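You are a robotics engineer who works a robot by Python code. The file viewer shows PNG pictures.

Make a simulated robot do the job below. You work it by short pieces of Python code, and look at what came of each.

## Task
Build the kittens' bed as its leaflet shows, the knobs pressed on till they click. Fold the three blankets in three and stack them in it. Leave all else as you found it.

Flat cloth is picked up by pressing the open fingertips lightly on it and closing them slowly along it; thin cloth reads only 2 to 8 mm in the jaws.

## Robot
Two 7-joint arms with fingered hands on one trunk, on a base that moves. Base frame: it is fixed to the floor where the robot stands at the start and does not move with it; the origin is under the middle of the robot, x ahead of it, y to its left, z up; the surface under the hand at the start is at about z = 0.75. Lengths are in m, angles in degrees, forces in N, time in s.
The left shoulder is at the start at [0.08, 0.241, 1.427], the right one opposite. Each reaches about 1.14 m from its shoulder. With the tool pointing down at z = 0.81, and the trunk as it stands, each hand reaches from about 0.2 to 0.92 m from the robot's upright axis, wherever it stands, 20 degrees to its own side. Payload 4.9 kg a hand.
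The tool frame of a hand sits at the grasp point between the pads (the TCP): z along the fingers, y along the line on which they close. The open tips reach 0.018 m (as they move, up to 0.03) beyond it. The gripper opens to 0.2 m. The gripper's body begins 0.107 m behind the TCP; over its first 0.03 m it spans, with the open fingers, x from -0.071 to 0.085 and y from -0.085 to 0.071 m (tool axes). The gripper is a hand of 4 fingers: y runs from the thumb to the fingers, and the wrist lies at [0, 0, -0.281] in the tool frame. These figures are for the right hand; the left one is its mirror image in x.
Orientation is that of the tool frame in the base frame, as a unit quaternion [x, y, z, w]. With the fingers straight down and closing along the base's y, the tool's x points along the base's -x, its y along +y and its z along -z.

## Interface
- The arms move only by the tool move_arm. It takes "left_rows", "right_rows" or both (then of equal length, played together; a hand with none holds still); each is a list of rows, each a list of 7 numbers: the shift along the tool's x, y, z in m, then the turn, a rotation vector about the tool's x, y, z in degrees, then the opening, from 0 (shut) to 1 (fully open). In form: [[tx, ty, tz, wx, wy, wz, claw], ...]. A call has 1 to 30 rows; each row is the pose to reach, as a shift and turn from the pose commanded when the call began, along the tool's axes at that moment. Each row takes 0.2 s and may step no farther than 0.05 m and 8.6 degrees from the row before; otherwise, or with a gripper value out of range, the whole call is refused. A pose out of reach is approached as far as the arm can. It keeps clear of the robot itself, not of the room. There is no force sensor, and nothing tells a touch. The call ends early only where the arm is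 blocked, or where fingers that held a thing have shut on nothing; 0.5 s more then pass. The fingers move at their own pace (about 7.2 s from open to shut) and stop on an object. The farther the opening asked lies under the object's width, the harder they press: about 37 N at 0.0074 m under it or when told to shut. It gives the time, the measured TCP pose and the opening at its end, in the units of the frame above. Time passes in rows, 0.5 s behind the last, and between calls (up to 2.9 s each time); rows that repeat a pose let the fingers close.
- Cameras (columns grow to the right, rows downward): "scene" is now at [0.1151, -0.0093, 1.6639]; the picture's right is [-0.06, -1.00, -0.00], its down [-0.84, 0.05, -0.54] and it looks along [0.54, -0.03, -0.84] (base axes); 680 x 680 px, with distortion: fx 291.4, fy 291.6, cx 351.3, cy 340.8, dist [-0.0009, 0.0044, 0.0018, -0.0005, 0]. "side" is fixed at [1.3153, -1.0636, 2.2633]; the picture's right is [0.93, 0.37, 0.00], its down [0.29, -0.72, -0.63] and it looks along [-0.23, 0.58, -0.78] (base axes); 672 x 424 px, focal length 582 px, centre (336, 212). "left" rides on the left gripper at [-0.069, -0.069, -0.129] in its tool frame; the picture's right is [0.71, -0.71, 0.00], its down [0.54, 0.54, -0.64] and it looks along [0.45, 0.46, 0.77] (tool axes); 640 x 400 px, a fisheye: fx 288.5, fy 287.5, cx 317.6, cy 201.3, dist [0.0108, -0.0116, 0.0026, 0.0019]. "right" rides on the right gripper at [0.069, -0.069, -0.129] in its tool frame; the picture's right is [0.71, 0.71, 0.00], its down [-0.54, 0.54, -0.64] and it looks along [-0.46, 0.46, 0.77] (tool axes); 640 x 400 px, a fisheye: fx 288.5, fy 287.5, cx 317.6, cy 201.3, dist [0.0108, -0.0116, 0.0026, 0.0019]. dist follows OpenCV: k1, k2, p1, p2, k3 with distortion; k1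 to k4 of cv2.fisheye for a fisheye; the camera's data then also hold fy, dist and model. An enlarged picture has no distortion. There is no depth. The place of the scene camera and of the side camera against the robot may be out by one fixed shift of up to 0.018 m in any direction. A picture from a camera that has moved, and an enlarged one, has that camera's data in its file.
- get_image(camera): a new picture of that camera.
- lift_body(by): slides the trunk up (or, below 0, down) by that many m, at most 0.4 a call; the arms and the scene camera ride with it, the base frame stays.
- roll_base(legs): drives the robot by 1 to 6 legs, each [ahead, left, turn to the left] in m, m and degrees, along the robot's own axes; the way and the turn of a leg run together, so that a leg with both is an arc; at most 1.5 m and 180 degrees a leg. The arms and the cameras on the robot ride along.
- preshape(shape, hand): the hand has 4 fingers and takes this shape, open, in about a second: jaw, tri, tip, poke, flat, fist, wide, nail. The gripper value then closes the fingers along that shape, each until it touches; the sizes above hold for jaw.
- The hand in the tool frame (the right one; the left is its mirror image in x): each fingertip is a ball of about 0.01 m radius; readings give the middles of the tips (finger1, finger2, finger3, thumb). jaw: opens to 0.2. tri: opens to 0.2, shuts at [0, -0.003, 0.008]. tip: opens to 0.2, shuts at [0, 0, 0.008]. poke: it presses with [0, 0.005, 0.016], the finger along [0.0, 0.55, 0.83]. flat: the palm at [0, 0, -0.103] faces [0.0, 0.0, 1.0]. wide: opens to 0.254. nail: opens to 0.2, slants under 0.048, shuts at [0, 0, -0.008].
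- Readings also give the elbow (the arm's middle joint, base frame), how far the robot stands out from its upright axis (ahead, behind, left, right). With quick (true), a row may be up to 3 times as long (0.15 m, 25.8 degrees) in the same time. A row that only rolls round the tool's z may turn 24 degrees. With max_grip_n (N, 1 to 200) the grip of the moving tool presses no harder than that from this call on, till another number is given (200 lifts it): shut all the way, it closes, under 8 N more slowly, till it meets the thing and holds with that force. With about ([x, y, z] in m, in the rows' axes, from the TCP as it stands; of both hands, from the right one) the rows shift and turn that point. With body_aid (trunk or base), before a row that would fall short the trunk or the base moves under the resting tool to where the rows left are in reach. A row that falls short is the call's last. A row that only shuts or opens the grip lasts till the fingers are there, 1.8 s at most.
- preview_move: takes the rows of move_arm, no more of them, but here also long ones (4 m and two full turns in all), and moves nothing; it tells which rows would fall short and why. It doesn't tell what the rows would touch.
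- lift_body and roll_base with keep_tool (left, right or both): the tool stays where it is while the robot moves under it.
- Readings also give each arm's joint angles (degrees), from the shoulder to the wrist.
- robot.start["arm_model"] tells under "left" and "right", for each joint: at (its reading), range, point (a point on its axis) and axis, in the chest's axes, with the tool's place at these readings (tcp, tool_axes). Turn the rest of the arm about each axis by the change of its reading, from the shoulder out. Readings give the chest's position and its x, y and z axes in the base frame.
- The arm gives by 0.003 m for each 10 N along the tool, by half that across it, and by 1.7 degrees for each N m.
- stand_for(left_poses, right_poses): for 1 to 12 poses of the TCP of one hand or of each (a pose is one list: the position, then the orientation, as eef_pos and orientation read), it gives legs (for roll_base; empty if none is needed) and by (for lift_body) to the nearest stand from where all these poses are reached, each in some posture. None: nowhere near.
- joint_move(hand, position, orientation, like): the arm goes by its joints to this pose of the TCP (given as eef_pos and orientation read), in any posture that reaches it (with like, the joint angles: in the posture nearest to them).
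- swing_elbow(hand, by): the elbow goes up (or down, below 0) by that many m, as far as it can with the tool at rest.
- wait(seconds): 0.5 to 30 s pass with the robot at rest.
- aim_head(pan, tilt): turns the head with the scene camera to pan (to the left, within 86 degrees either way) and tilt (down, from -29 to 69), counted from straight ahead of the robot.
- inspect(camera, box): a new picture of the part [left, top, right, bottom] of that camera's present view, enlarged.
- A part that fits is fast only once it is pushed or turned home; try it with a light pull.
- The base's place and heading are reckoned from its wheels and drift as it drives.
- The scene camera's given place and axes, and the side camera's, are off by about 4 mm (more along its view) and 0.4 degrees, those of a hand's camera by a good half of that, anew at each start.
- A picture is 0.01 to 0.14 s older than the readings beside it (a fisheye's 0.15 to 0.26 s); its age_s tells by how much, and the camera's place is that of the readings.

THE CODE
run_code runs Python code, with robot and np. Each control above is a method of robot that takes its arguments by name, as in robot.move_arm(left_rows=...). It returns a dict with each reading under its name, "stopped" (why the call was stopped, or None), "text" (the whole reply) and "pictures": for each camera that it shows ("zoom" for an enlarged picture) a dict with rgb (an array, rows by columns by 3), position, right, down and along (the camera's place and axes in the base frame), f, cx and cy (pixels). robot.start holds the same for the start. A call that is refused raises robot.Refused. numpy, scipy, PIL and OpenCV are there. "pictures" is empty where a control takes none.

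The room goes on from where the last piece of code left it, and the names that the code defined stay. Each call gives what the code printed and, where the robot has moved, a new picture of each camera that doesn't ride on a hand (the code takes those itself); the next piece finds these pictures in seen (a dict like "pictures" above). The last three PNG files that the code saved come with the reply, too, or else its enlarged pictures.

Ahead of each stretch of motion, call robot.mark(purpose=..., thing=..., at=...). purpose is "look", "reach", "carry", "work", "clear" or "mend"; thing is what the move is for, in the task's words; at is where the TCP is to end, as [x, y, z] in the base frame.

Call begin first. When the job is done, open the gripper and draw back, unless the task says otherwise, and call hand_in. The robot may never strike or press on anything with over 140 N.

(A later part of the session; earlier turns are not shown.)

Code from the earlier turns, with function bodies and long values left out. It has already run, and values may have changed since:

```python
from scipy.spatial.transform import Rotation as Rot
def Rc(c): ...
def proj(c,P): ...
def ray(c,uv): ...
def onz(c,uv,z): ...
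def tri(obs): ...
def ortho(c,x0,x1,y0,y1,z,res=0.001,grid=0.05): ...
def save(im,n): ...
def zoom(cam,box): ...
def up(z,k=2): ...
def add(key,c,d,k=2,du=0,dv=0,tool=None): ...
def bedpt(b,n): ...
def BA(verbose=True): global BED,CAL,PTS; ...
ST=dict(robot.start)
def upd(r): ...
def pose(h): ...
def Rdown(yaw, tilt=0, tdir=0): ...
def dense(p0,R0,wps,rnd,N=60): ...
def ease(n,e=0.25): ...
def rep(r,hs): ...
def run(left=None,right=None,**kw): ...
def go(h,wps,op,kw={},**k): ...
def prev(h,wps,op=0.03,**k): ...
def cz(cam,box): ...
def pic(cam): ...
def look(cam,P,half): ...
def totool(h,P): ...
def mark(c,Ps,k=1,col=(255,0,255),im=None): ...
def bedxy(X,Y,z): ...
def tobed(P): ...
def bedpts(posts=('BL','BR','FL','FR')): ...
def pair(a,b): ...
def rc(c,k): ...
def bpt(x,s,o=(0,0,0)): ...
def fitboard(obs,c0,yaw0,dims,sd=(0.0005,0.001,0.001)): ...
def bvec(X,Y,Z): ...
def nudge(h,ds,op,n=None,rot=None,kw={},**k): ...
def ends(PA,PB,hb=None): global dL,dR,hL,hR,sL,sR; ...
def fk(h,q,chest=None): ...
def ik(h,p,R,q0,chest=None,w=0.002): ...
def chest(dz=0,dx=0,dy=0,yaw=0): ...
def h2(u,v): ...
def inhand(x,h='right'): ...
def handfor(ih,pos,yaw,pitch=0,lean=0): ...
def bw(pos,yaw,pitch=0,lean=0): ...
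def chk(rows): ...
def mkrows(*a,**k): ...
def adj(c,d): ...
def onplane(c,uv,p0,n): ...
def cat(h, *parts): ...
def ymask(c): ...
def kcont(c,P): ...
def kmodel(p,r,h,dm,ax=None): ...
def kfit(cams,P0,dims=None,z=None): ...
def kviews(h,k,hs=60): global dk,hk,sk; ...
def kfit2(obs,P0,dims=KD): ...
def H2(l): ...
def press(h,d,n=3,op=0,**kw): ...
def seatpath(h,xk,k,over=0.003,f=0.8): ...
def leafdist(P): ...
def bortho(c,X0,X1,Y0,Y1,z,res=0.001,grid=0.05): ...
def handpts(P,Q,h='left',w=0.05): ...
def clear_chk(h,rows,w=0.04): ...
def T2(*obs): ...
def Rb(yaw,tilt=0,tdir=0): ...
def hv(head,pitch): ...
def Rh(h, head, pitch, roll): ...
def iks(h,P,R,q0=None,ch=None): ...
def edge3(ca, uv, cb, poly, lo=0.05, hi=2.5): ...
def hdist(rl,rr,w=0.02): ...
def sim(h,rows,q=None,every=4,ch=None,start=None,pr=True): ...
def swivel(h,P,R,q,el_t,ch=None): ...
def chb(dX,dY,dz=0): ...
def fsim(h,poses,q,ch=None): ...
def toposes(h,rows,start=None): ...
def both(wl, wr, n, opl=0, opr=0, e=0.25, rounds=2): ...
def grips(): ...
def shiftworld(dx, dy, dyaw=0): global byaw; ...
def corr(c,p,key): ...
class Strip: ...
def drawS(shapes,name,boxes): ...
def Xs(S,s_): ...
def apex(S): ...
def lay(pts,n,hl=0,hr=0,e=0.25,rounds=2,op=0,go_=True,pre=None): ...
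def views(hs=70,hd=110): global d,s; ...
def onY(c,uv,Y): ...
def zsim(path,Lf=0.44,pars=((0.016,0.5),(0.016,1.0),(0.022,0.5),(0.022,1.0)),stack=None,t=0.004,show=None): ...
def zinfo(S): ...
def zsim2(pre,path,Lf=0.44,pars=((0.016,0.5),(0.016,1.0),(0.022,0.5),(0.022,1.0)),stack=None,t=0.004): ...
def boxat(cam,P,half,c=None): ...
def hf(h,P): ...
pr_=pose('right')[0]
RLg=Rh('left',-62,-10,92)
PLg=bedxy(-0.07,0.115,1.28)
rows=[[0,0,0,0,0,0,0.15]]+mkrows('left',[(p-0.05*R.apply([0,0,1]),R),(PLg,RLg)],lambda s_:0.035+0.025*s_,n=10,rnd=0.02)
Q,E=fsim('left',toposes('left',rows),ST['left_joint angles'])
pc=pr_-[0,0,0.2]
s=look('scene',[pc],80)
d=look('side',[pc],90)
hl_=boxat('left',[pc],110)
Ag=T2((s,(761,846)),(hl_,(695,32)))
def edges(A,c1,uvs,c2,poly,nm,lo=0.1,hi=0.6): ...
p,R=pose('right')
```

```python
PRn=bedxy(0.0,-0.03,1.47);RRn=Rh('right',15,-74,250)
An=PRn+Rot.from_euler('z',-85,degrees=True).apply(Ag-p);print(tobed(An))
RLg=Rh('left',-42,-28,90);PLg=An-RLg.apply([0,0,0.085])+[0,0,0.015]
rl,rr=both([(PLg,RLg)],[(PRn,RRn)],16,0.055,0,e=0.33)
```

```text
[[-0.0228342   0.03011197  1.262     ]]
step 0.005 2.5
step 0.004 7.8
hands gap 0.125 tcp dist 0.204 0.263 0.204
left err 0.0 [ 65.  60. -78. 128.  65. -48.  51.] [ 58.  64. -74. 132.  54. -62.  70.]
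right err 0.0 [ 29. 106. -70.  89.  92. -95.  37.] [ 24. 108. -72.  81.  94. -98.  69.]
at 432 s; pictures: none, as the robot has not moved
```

```python
robot.mark(purpose='reach',thing='second corner of the gray blanket',at=[float(x) for x in An])
r=run(left=rl,right=rr)
robot.wait(seconds=2)
s=look('scene',[An],55); d=look('side',[An],60); hl_=boxat('left',[An],110); save(up(s,2),'a.png');save(up(d,2),'b.png');save(up(hl_,2),'c.png')
```

```text
t 436.2 stopped None
left [ 0.3682 -0.3085  1.3173] yaw -82.13 z [ 0.48  -0.742 -0.468] w 0.0549 J [58.3, 64.0, -73.9, 132.4, 53.8, -61.6, 70.7] el [0.141, 0.259, 1.26]
right [ 0.4144 -0.4356  1.47  ] yaw -116.31 z [ 0.277 -0.001 -0.961] w 0.0 J [24.4, 108.1, -72.4, 81.8, 94.2, -97.9, 70.3] el [0.039, -0.694, 1.596]
at 439 s; pictures: scene, side, a.png, b.png, c.png
```

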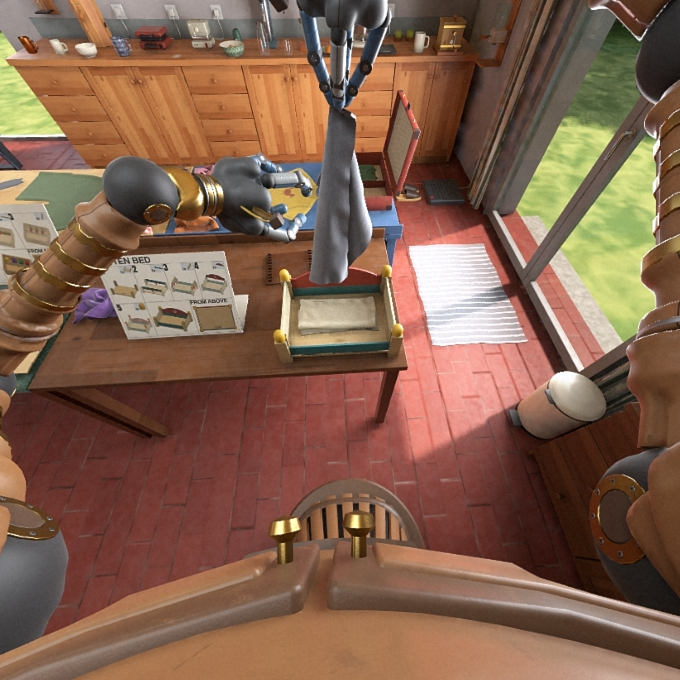

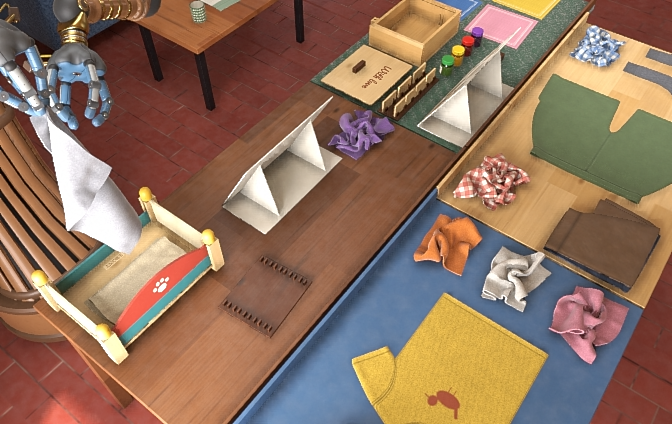

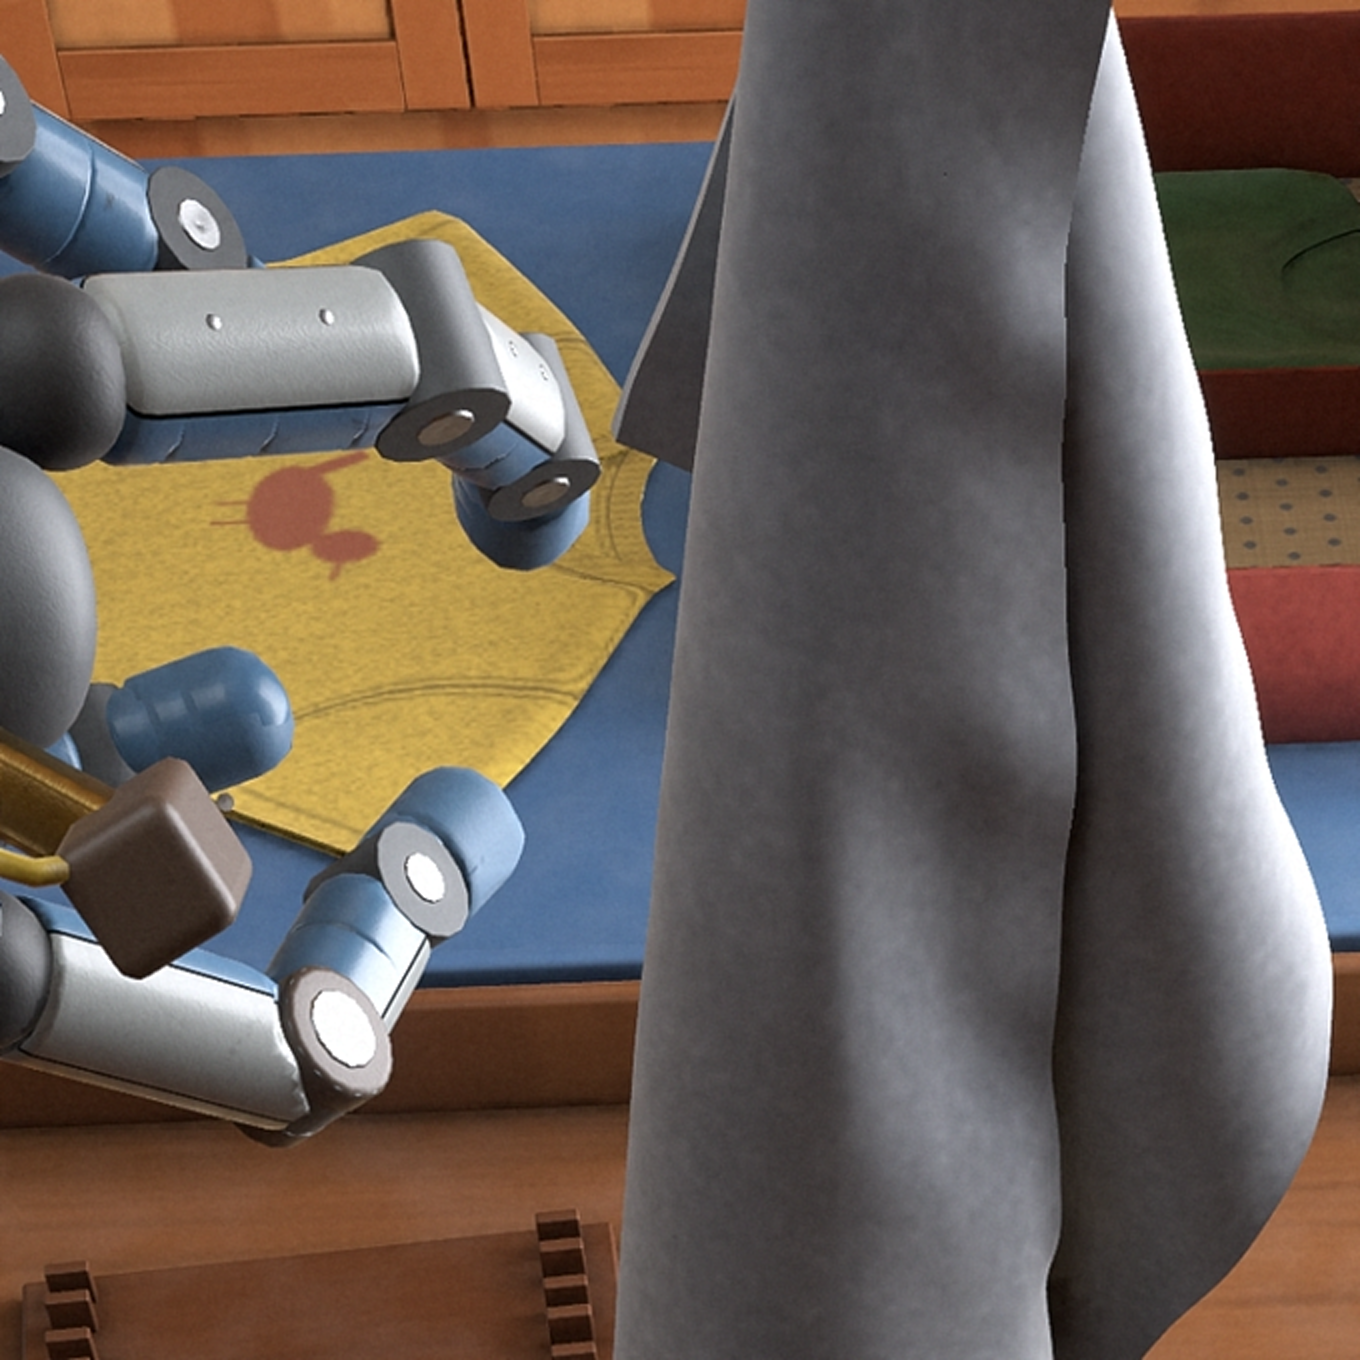

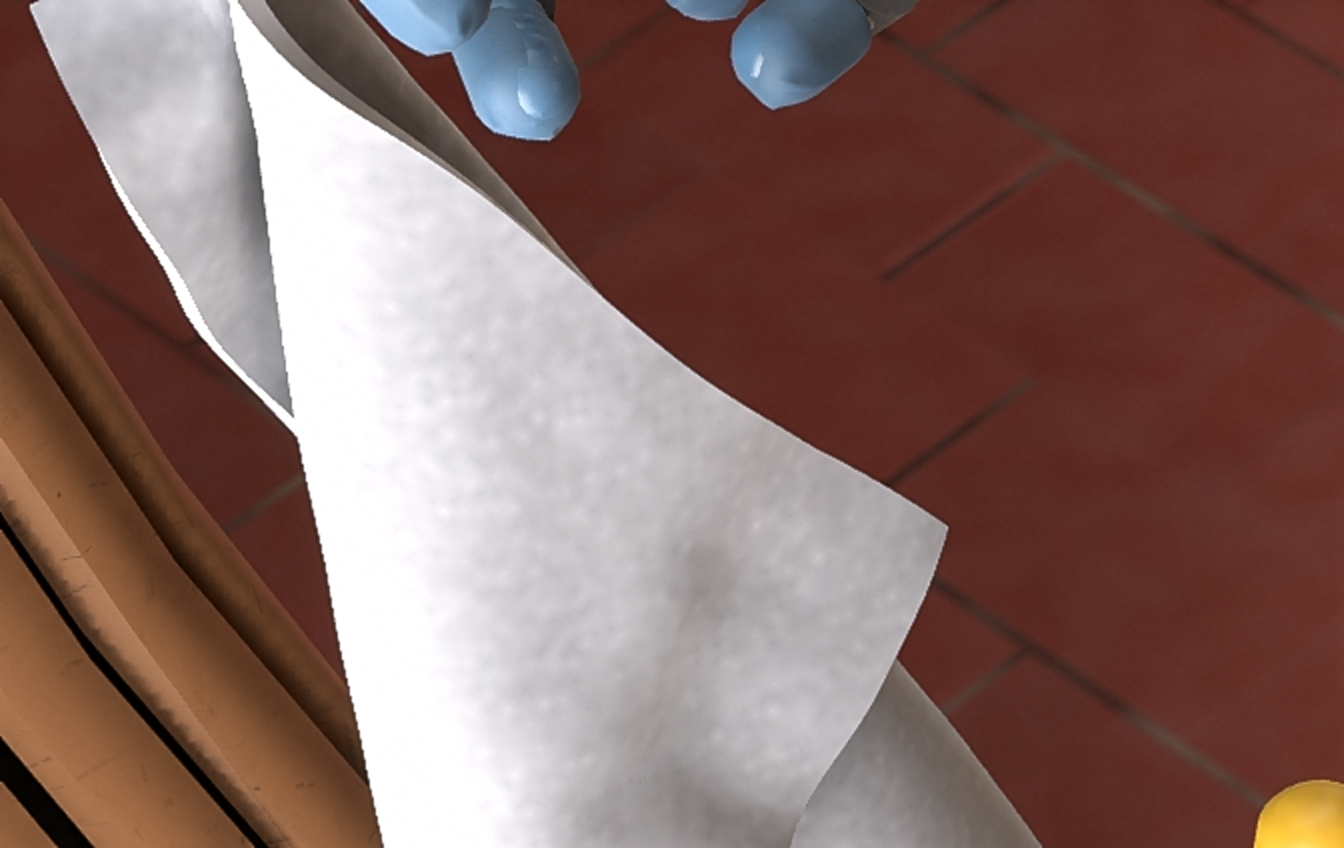

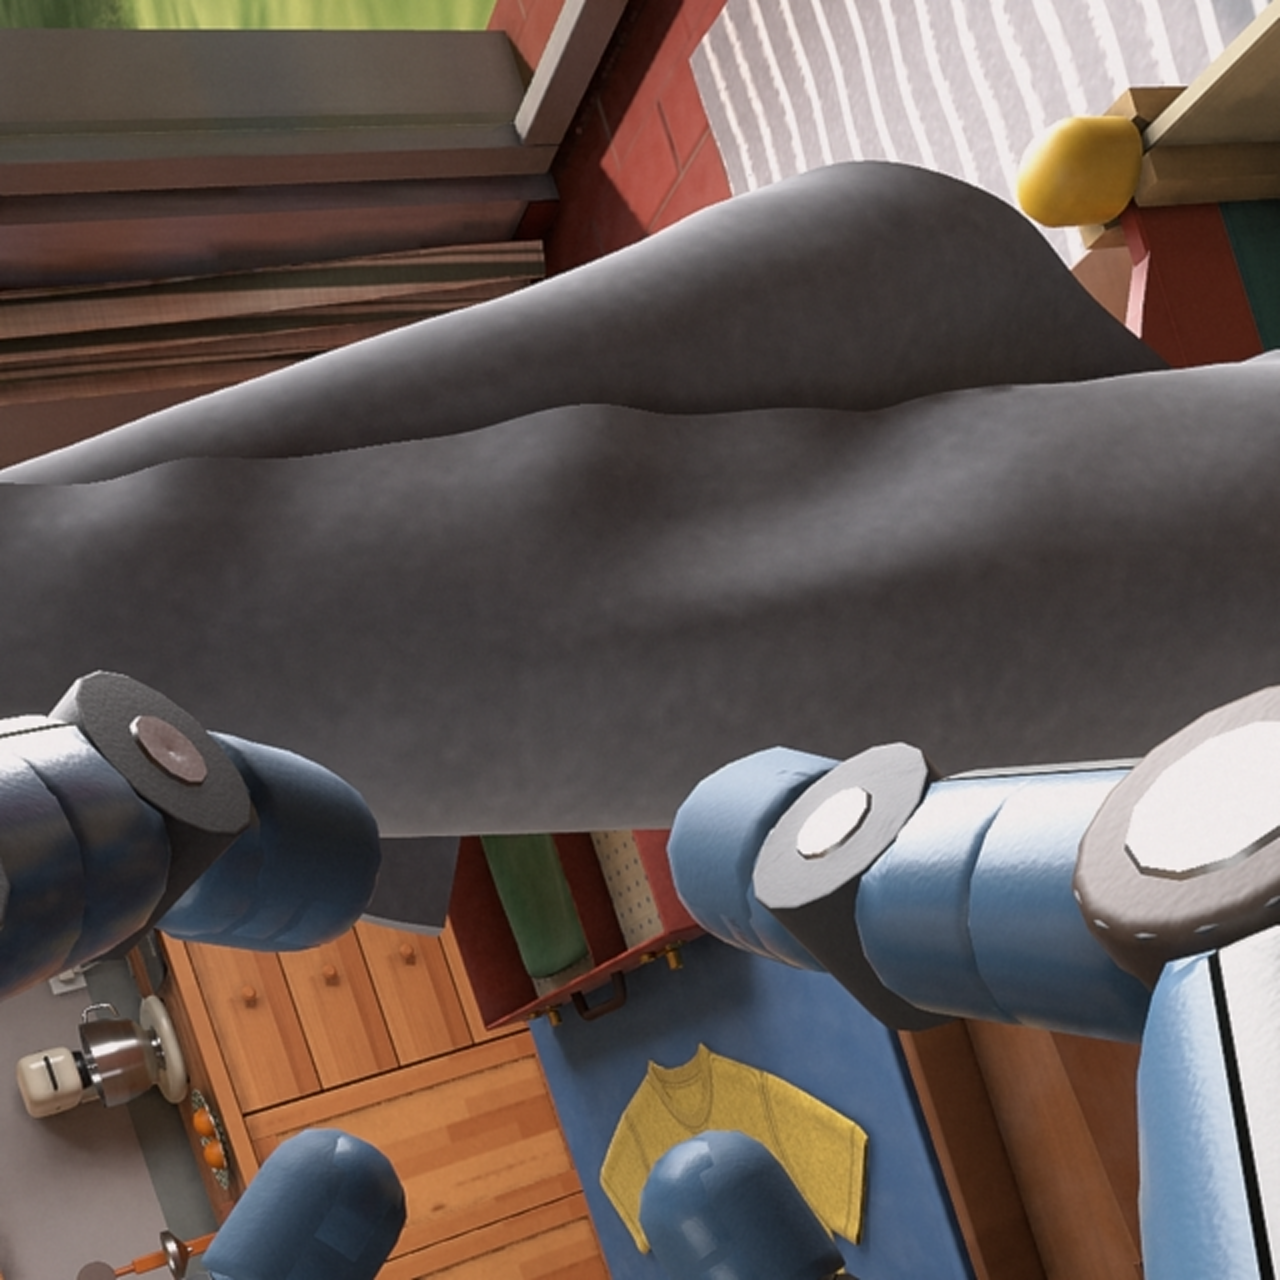

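```python
s=look('scene',[An],55); d=look('side',[An+[0.03,-0.02,0]],70); hr=pic('right'); save(up(s,2),'a.png');save(up(d,2),'b.png');save(up(hr,2),'c.png')
```

```text
at 442 s; pictures: a.png, b.png, c.png
```

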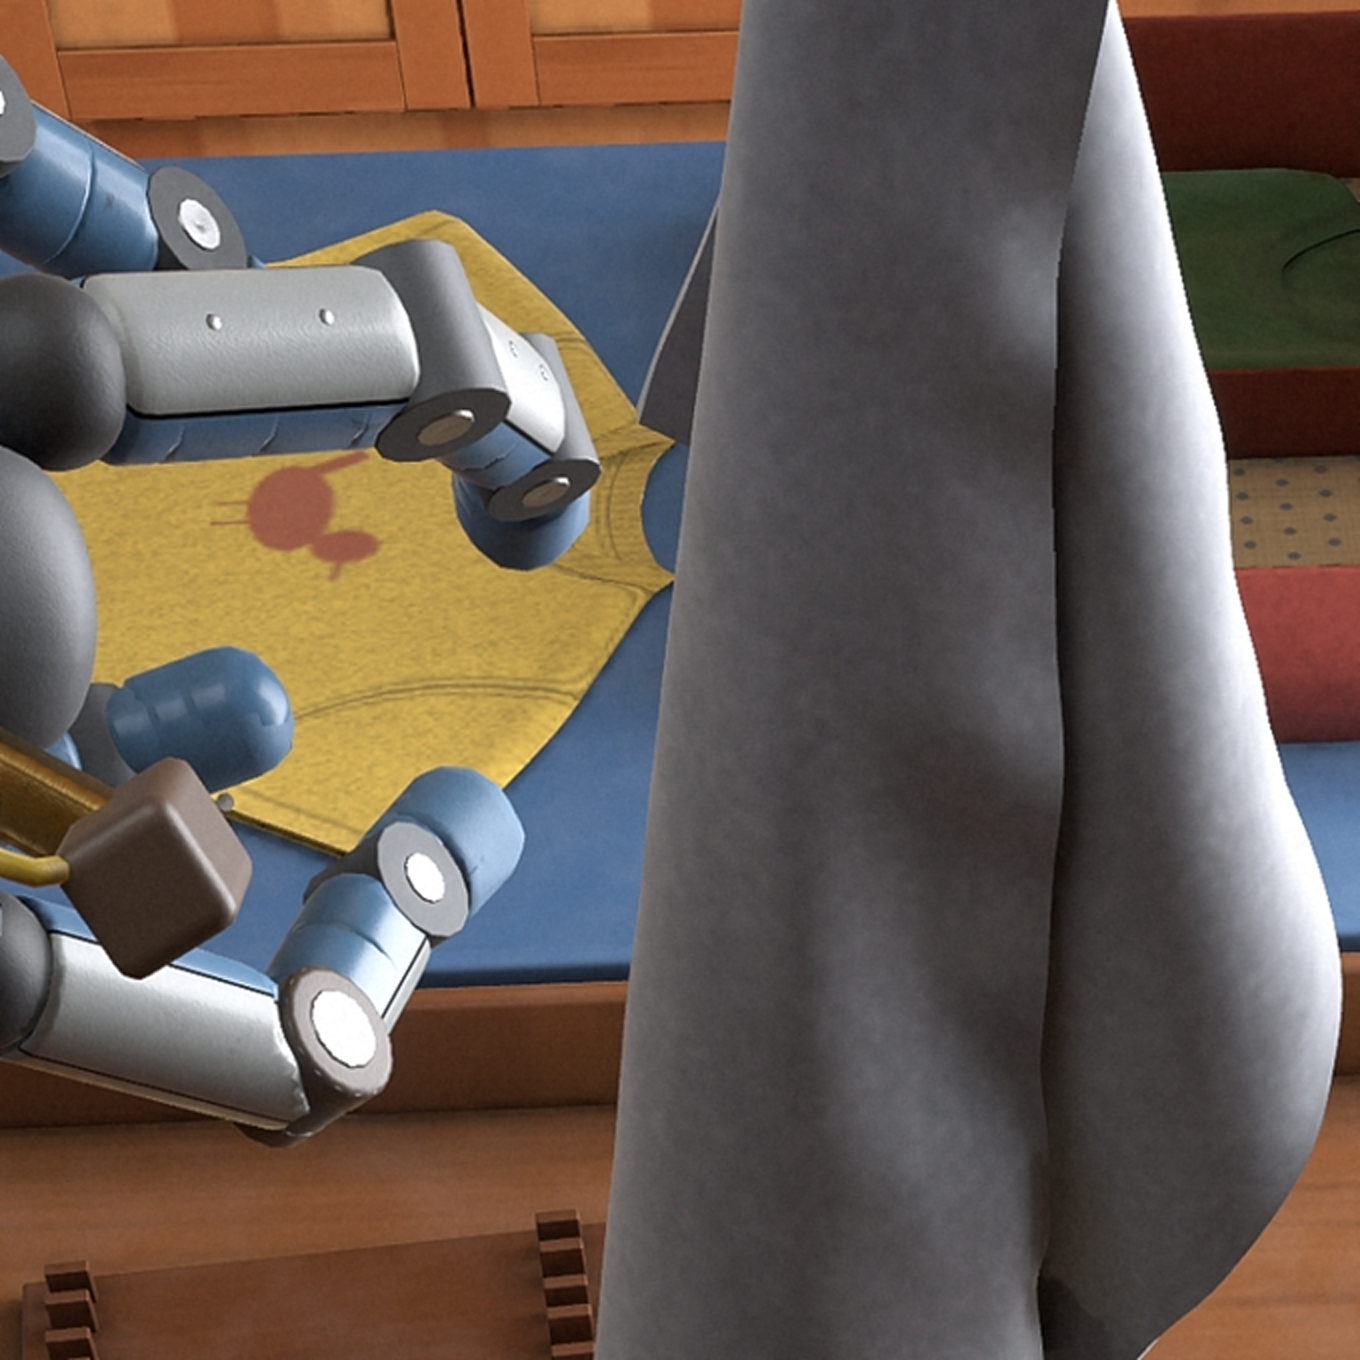

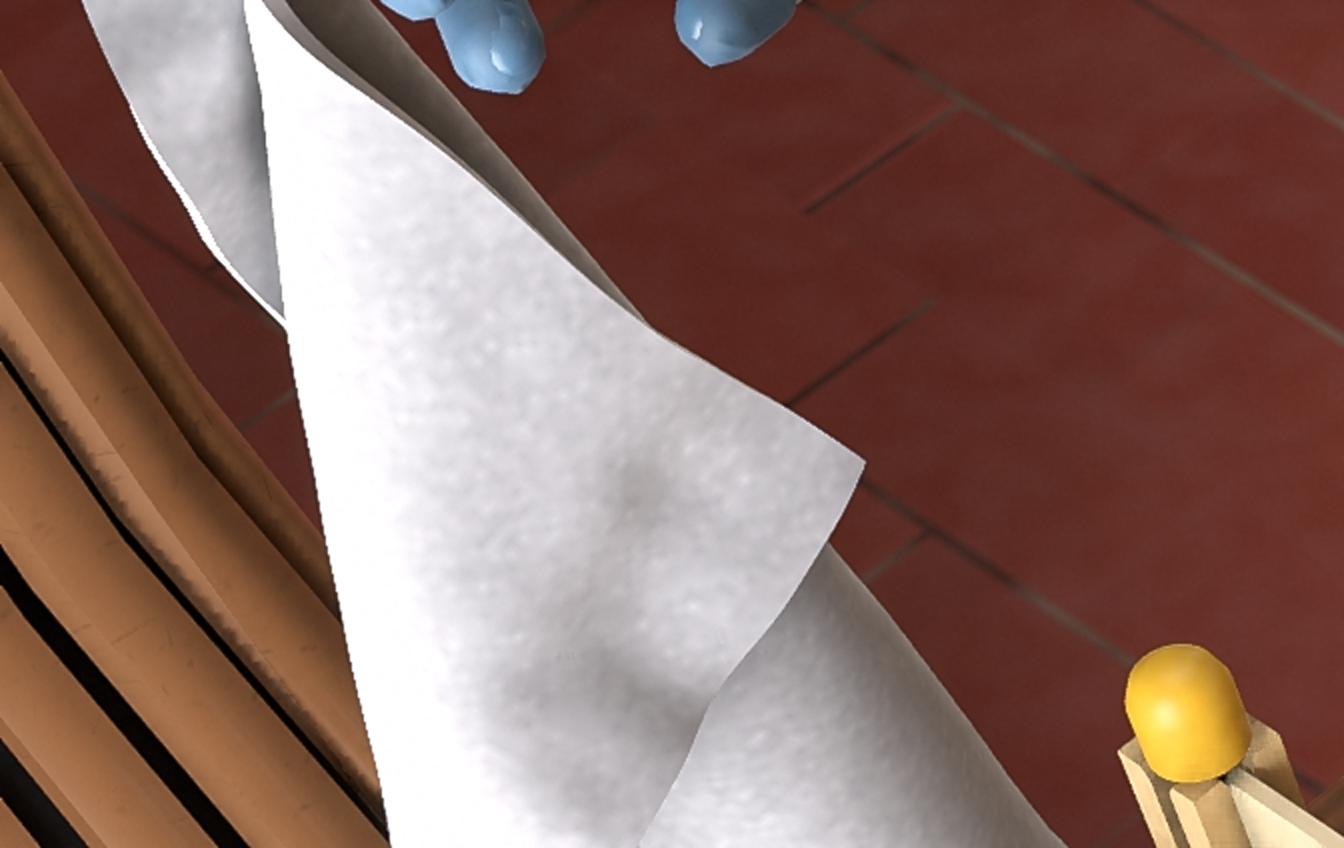

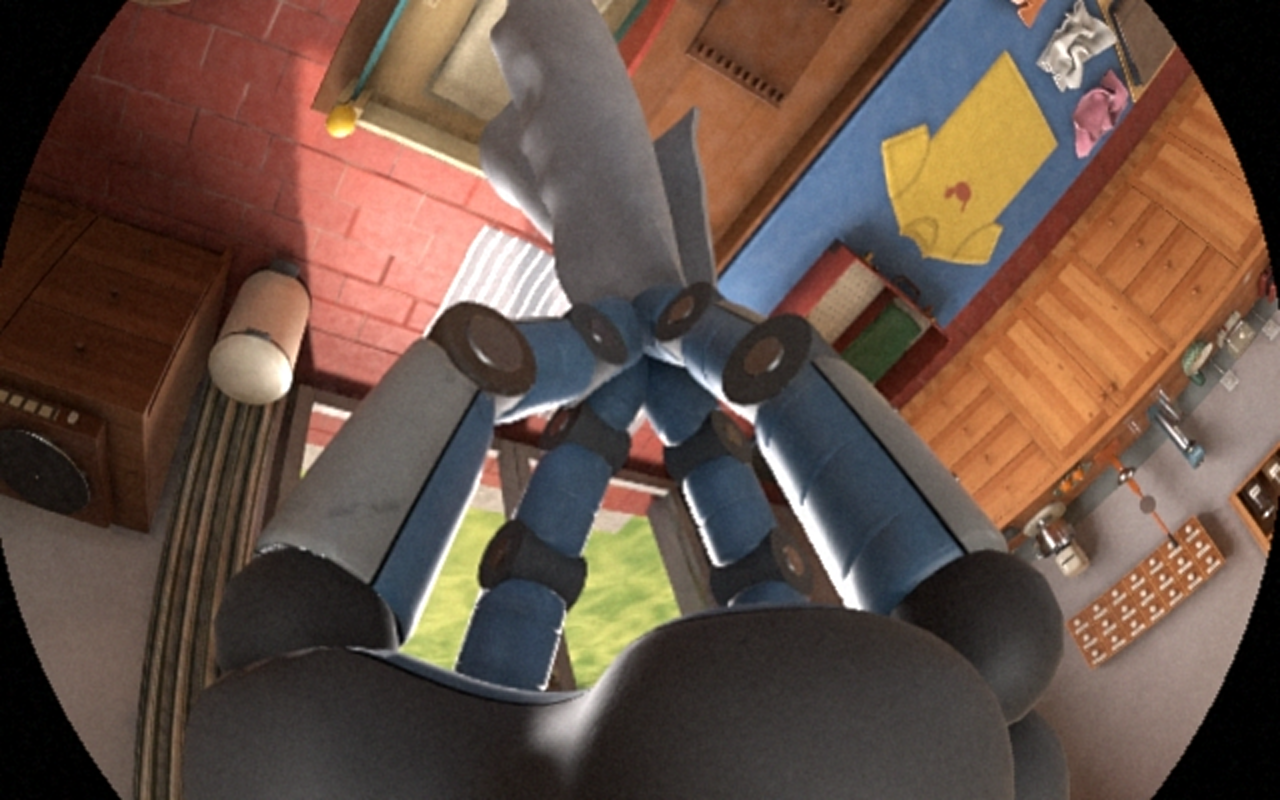

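```python
Ag=T2((s,(638,420)),(d,(865,461)),(hr,(694,108)))
El=edges(Ag,hr,[(680,120),(668,131),(657,142)],d,[(865,461),(830,542),(780,615),(715,700),(640,845)],'long')
Es=edges(Ag,hr,[(698,150),(706,200),(713,250)],d,[(865,461),(790,406),(655,330),(550,240),(440,150)],'short')
P_=edge3(s,(688,444),d,[(865,461),(830,542),(780,615),(715,700),(640,845)],0.5,1.2)
print(tobed(pose('right')[0]))
```

```text
[[0.0631 0.0364 1.2662]] [array([ 8., -4.]), array([1., 1.]), array([ 0., -3.])]
[0.065 0.023 1.258] 0.5
   long head -81.0 pitch -33.0 0.016
[0.066 0.013 1.252] 0.6
   long head -83.0 pitch -31.0 0.028
[0.066 0.003 1.247] 1.0
   long head -84.0 pitch -29.0 0.039
[0.061 0.018 1.308] 1.1
   short head -98.0 pitch 66.0 0.045
[0.063 0.002 1.34 ] 0.9
   short head -89.0 pitch 65.0 0.082
[ 0.06  -0.01   1.377] 0.8
   short head -94.0 pitch 67.0 0.12
[0.063 0.029 1.26 ] 0.5
[[ 0.00021635 -0.0300007   1.47      ]]
at 442 s; pictures: none, as the robot has not moved
```

```python
def silline(c,uv1,uv2,z):
    o=np.array(c['position']);g=lambda uv:(lambda v:np.array(v[1] if isinstance(v,tuple) else v).ravel())(ray(c,h2(*uv)))
    n=np.cross(g(uv1),g(uv2));ob=tobed(o)[0];nb=tobed(o+n)[0]-ob;k=np.hypot(nb[0],nb[1]);nb/=k
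    return nb[:2],nb@ob-nb[2]*z
hl_=boxat('left',[An],110)
for z_ in(1.29,1.26,1.23):
  print(z_)
  for nm,c_,a1,a2 in [('scene',s,(718,200),(660,700)),('side',d,(500,150),(900,630)),('right',hr,(680,275),(635,90)),('left',hl_,(385,837),(670,830))]:
    n,dd=silline(c_,a1,a2,z_)
    if dd-n@[0,-0.03]<0:n,dd=-n,-dd
    print('  ',nm,np.degrees(np.arctan2(n[1],n[0])).round(),round(dd,4))
save(up(hl_,1),'c.png')
```

```text
1.29
   scene 86.0 0.0262
   side 78.0 0.0248
   right 49.0 0.0314
   left 73.0 0.03
1.26
   scene 86.0 0.0323
   side 78.0 0.0307
   right 49.0 0.0373
   left 73.0 0.0357
1.23
   scene 86.0 0.0384
   side 78.0 0.0366
   right 49.0 0.0432
   left 73.0 0.0415
at 442 s; pictures: c.png
```

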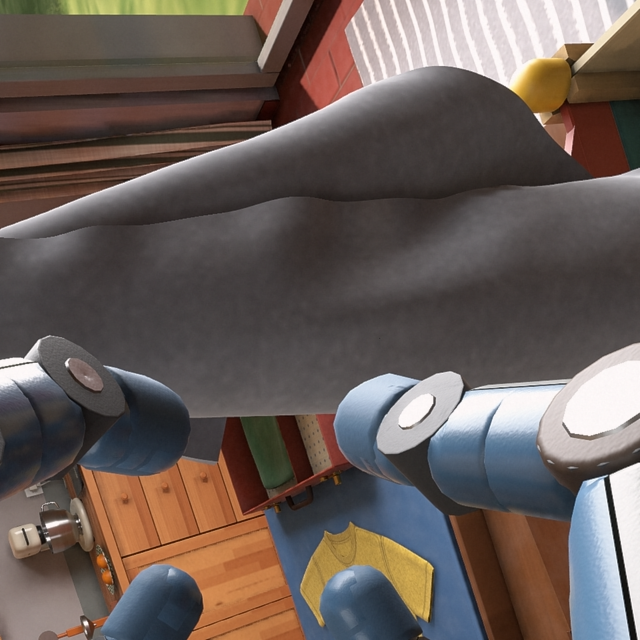

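```python
u=El[2]-Ag;u/=np.linalg.norm(u);v=Es[1]-Ag;v/=np.linalg.norm(v);print(u@v)
RLg=Rh('left',-90,-27,90);a_=RLg.apply([0,0,1]);rt=hv(-180,0)
TG=Ag+0.023*u+0.024*v-0.008*a_-0.002*rt;print(tobed(TG))
wps=[(bedxy(0.0,0.125,1.325),Rh('left',-70,-27,90)),(TG-0.075*a_,RLg),(TG-0.05*a_,RLg)]
rows=mkrows('left',wps,lambda s_:0.055-0.015*s_,n=14,rnd=0.02);chk(rows)
Q,E=fsim('left',toposes('left',rows),ST['left_joint angles']);print(E,Q[-1].round());iks('left',TG,RLg,Q[-1])
hdist(rows,[[0]*7]*len(rows),0.04)
print(np.array([tobed(P)[0] for P,_ in toposes('left',rows)]).round(3))
```

```text
-0.08451682019764759
[[0.06718994 0.01355936 1.28031253]]
step 0.02 5.0
5.7239096307399425e-05 [ 33.  73. -63.  68. 118. -76. -17.]
[ 30.  72. -65.  68. 117. -72. -17.] 0.0 el [-0.3   0.43  1.32] wr [0.07 0.26 1.41]
hands gap 0.104 tcp dist 0.2 0.209 0.2
[[-0.076  0.082  1.318]
 [-0.07   0.085  1.318]
 [-0.06   0.091  1.319]
 [-0.046  0.099  1.32 ]
 [-0.032  0.107  1.322]
 [-0.018  0.114  1.323]
 [-0.004  0.119  1.324]
 [ 0.012  0.116  1.323]
 [ 0.029  0.106  1.32 ]
 [ 0.045  0.095  1.318]
 [ 0.059  0.082  1.313]
 [ 0.065  0.069  1.308]
 [ 0.067  0.061  1.304]
 [ 0.067  0.058  1.303]]
at 442 s; pictures: none, as the robot has not moved
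```

```python
robot.mark(purpose='reach',thing='second corner of the gray blanket',at=[float(x) for x in TG])
r=run(left=rows)
s=look('scene',[Ag],40); d=look('side',[Ag],50); hl_=boxat('left',[pose('left')[0]+0.02*a_],100); save(up(s,2),'a.png');save(up(d,2),'b.png');save(up(hl_,2),'c.png')
```

```text
t 445.2 stopped None
left [ 0.5016 -0.3683  1.3033] yaw -129.53 z [-0.234 -0.86  -0.454] w 0.0409 J [33.8, 72.1, -62.0, 69.3, 117.2, -76.1, -16.4] el [0.237, 0.112, 1.327]
at 445 s; pictures: scene, side, a.png, b.png, c.png
```

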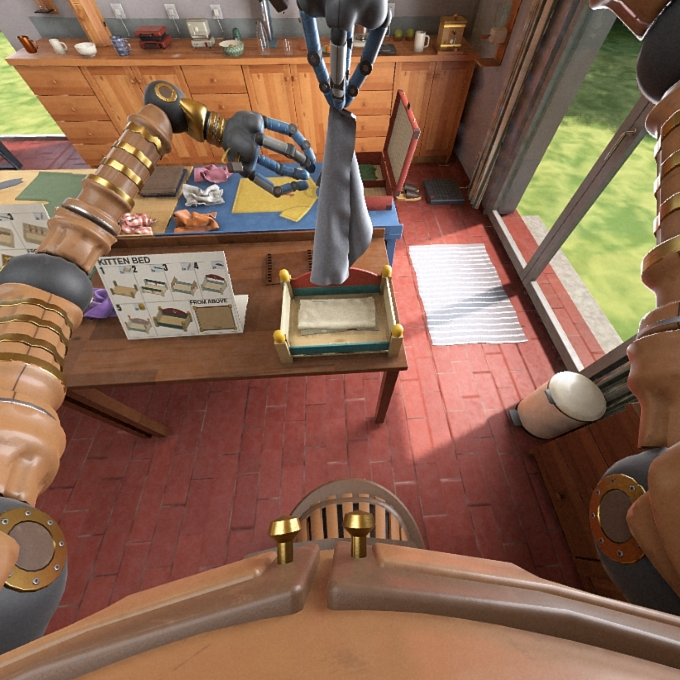

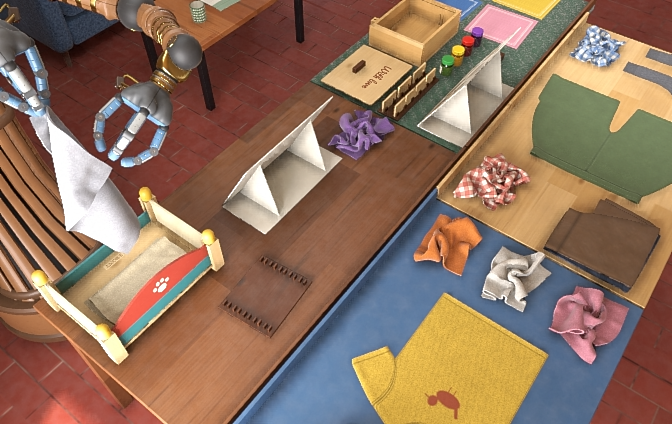

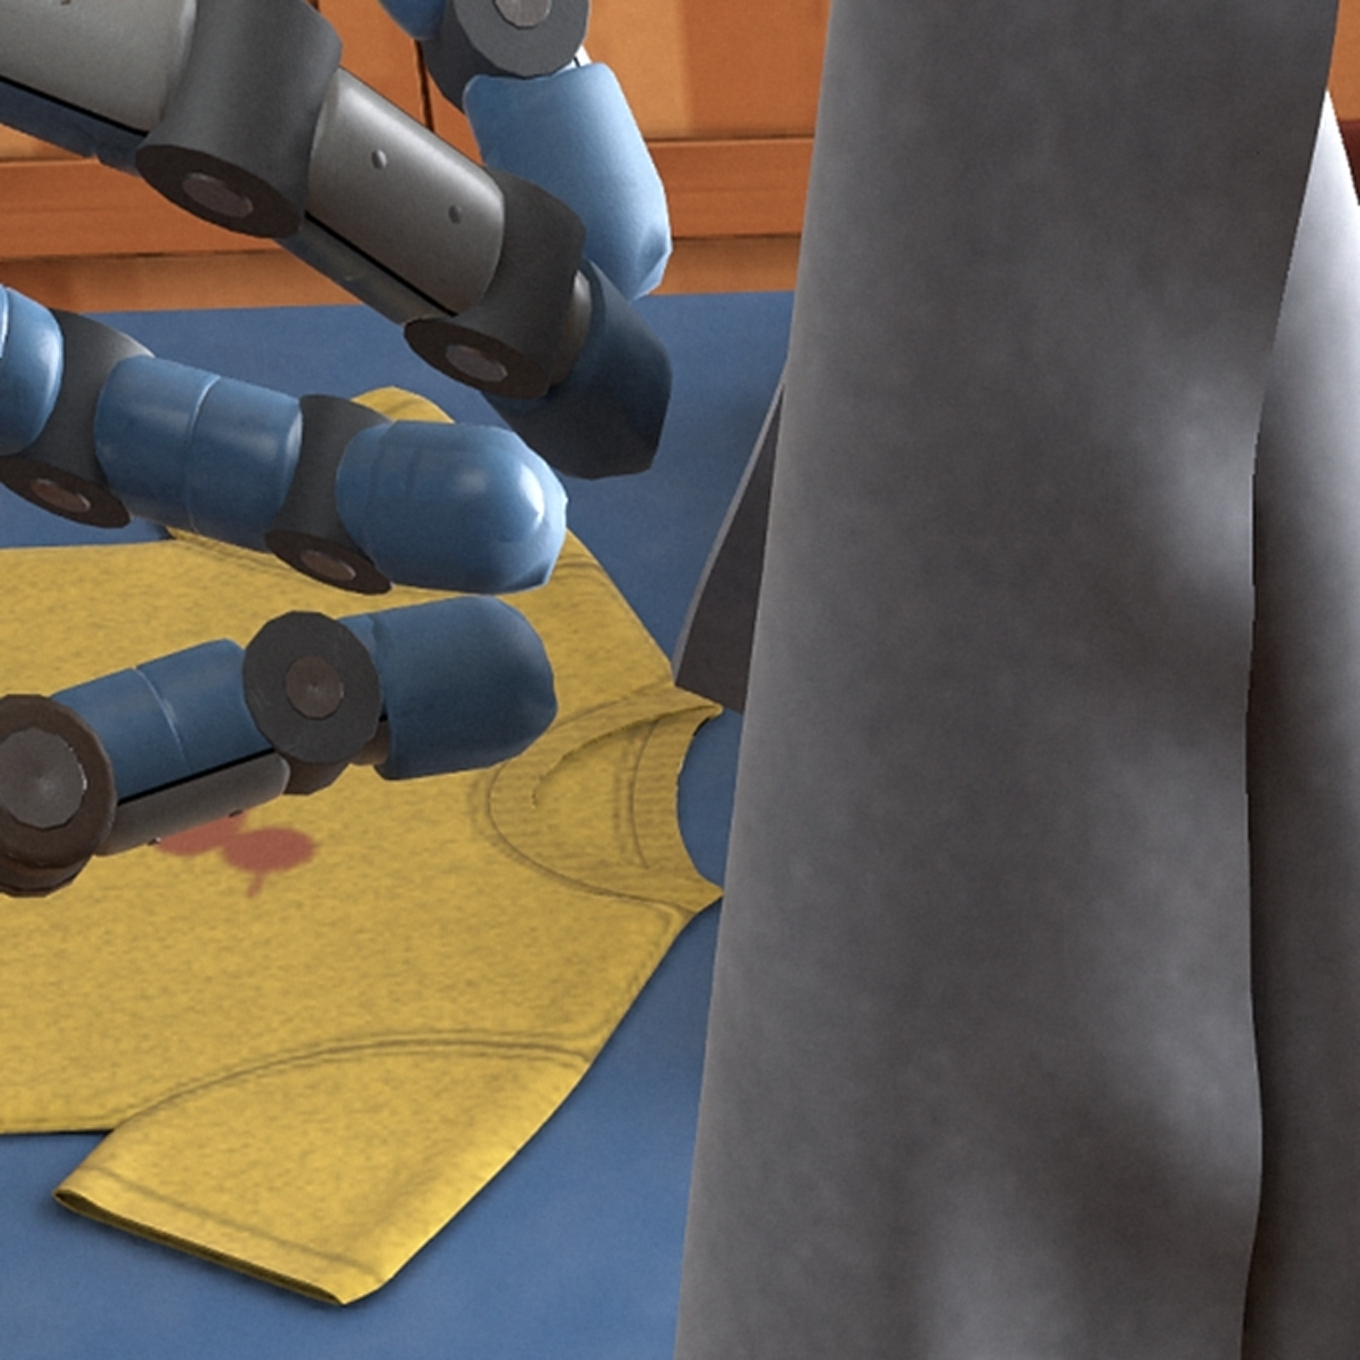

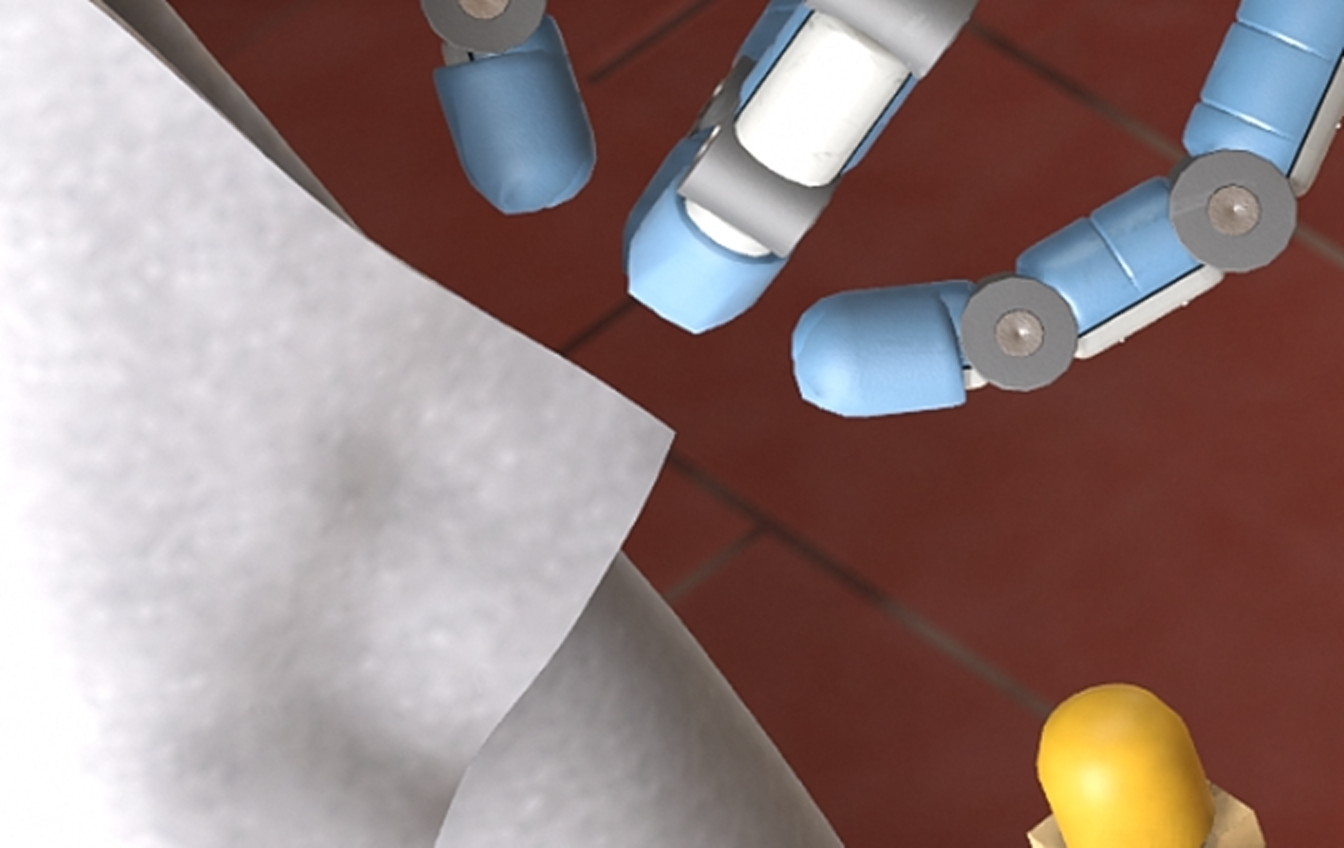

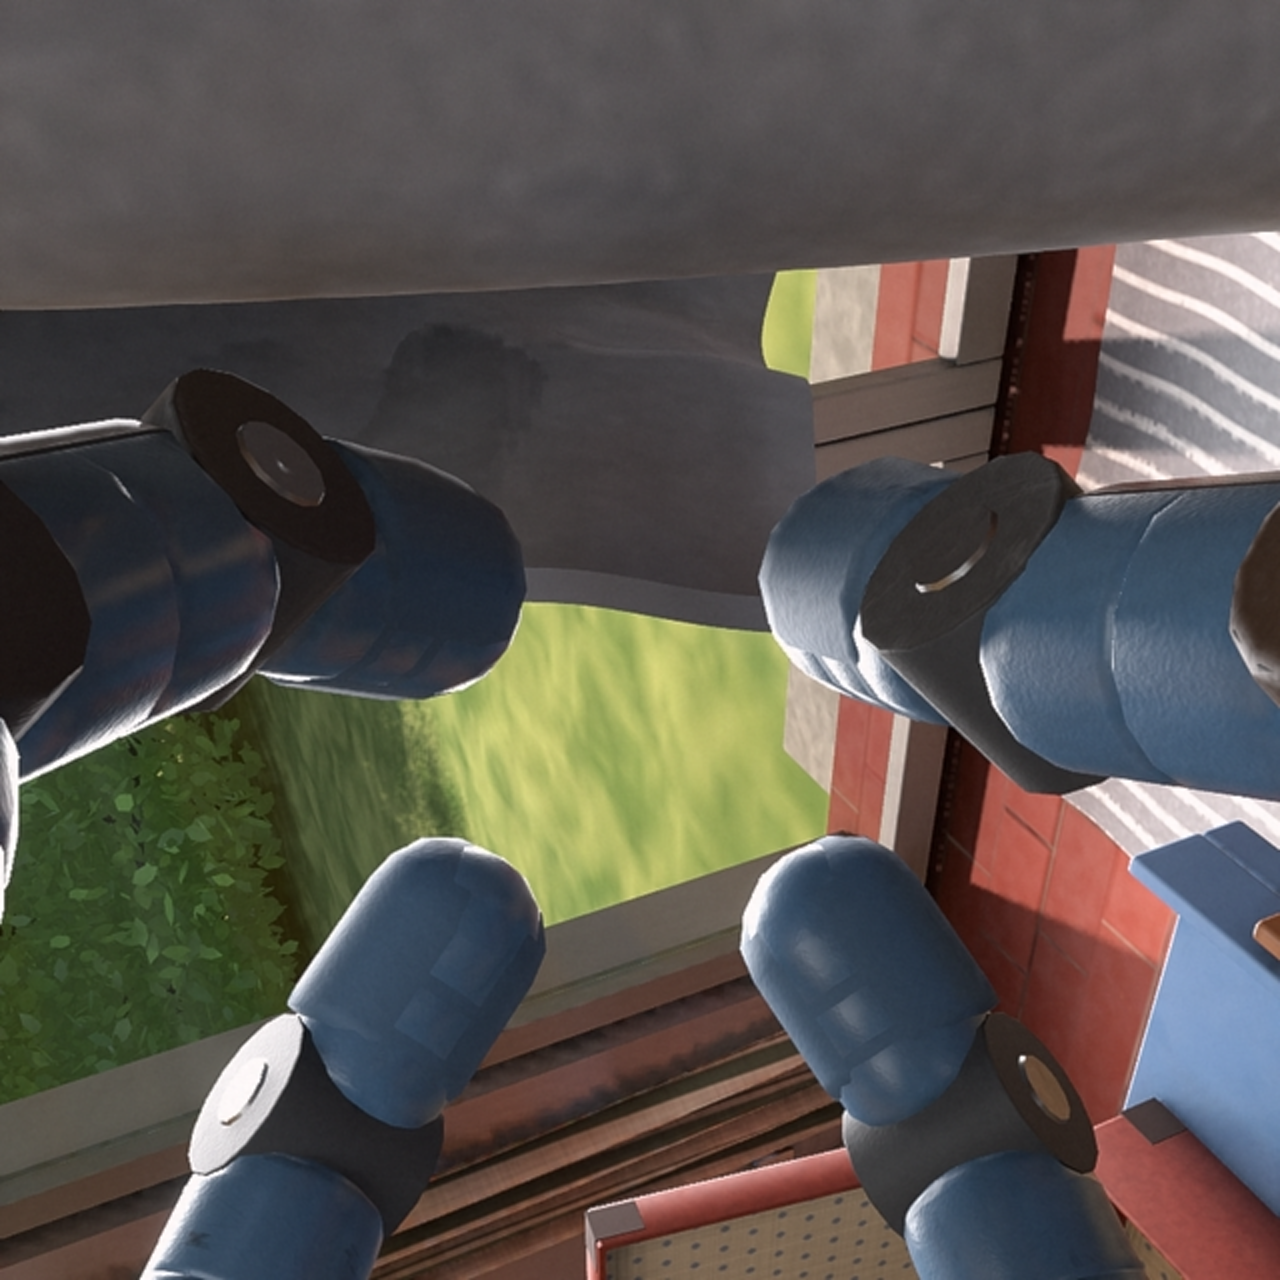

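```python
Ag=T2((s,(672,683)),(d,(675,432)));print(hf('left',Ag),(proj(hl_,Ag)*2).round())
sp=[(672,683),(678,640),(715,545),(750,470),(785,380),(830,280)];dp=[(675,432),(565,358),(460,298),(355,228),(250,140)]
for uv in [(760,613),(680,600),(600,587),(530,585)]:
    A_=edge3(hl_,uv,s,sp,0.1,0.3);B_=edge3(hl_,uv,d,dp,0.1,0.3);print(uv,hf('left',A_),hf('left',B_))
for uv in [(812,440),(808,380)]:
    B_=edge3(hl_,uv,d,[(675,432),(620,552),(550,662),(470,765)],0.1,0.3);print('long',hf('left',B_))
p,R=pose('left');FTw=p+R.apply(np.array(ST['left_fingertips']))
for c_ in (s,d,hl_): print((proj(c_,FTw)*2).round().tolist())
```

```text
[[0.0623 0.0373 1.2651]] [array([4., 1.]), array([ 3., -3.])]
[[ 0.0357  0.0043 -0.0247]] [[858. 575.]]
[0.066 0.034 1.276] 1.1
[0.067 0.032 1.275] 0.3
(760, 613) [[ 0.0339  0.0005 -0.0136]] [[ 0.0356 -0.0005 -0.0137]]
[0.064 0.03  1.284] 1.0
[0.065 0.029 1.283] 1.0
(680, 600) [[ 0.0338  0.0023 -0.0044]] [[ 0.0351  0.0015 -0.0044]]
[0.063 0.026 1.292] 0.8
[0.063 0.025 1.292] 0.5
(600, 587) [[0.0336 0.004  0.0047]] [[0.0345 0.0035 0.0047]]
[0.063 0.022 1.299] 0.7
[0.063 0.022 1.299] 0.5
(530, 585) [[0.0339 0.0041 0.0126]] [[0.0343 0.0039 0.0127]]
[ 0.068 -0.007  1.244] 1.0
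long [[ 0.0848 -0.0018 -0.0238]]
[ 0.067 -0.021  1.235] 0.8
long [[ 0.1014 -0.0001 -0.0245]]
[[610.0, 368.0], [611.0, 203.0], [505.0, 483.0], [499.0, 644.0]]
[[533.0, 154.0], [701.0, 261.0], [853.0, 346.0], [693.0, 242.0]]
[[417.0, 557.0], [446.0, 907.0], [827.0, 903.0], [866.0, 563.0]]
at 445 s; pictures: none, as the robot has not moved
```

```python
upv=np.cross(rt,a_)
TG=p+0.050*a_+0.001*rt+0.002*upv
r=go('left',[(TG,RLg)],0.041,n=8,e=0.3)
d=look('side',[Ag],50); hl_=boxat('left',[pose('left')[0]],100); save(up(d,2),'b.png');save(up(hl_,2),'c.png')
```

```text
t 447.4 stopped None
left [ 0.4894 -0.4117  1.2816] yaw -129.46 z [-0.234 -0.86  -0.453] w 0.0417 J [31.2, 70.7, -63.4, 70.0, 115.4, -72.4, -15.5] el [0.238, 0.091, 1.316]
at 448 s; pictures: scene, side, b.png, c.png
```

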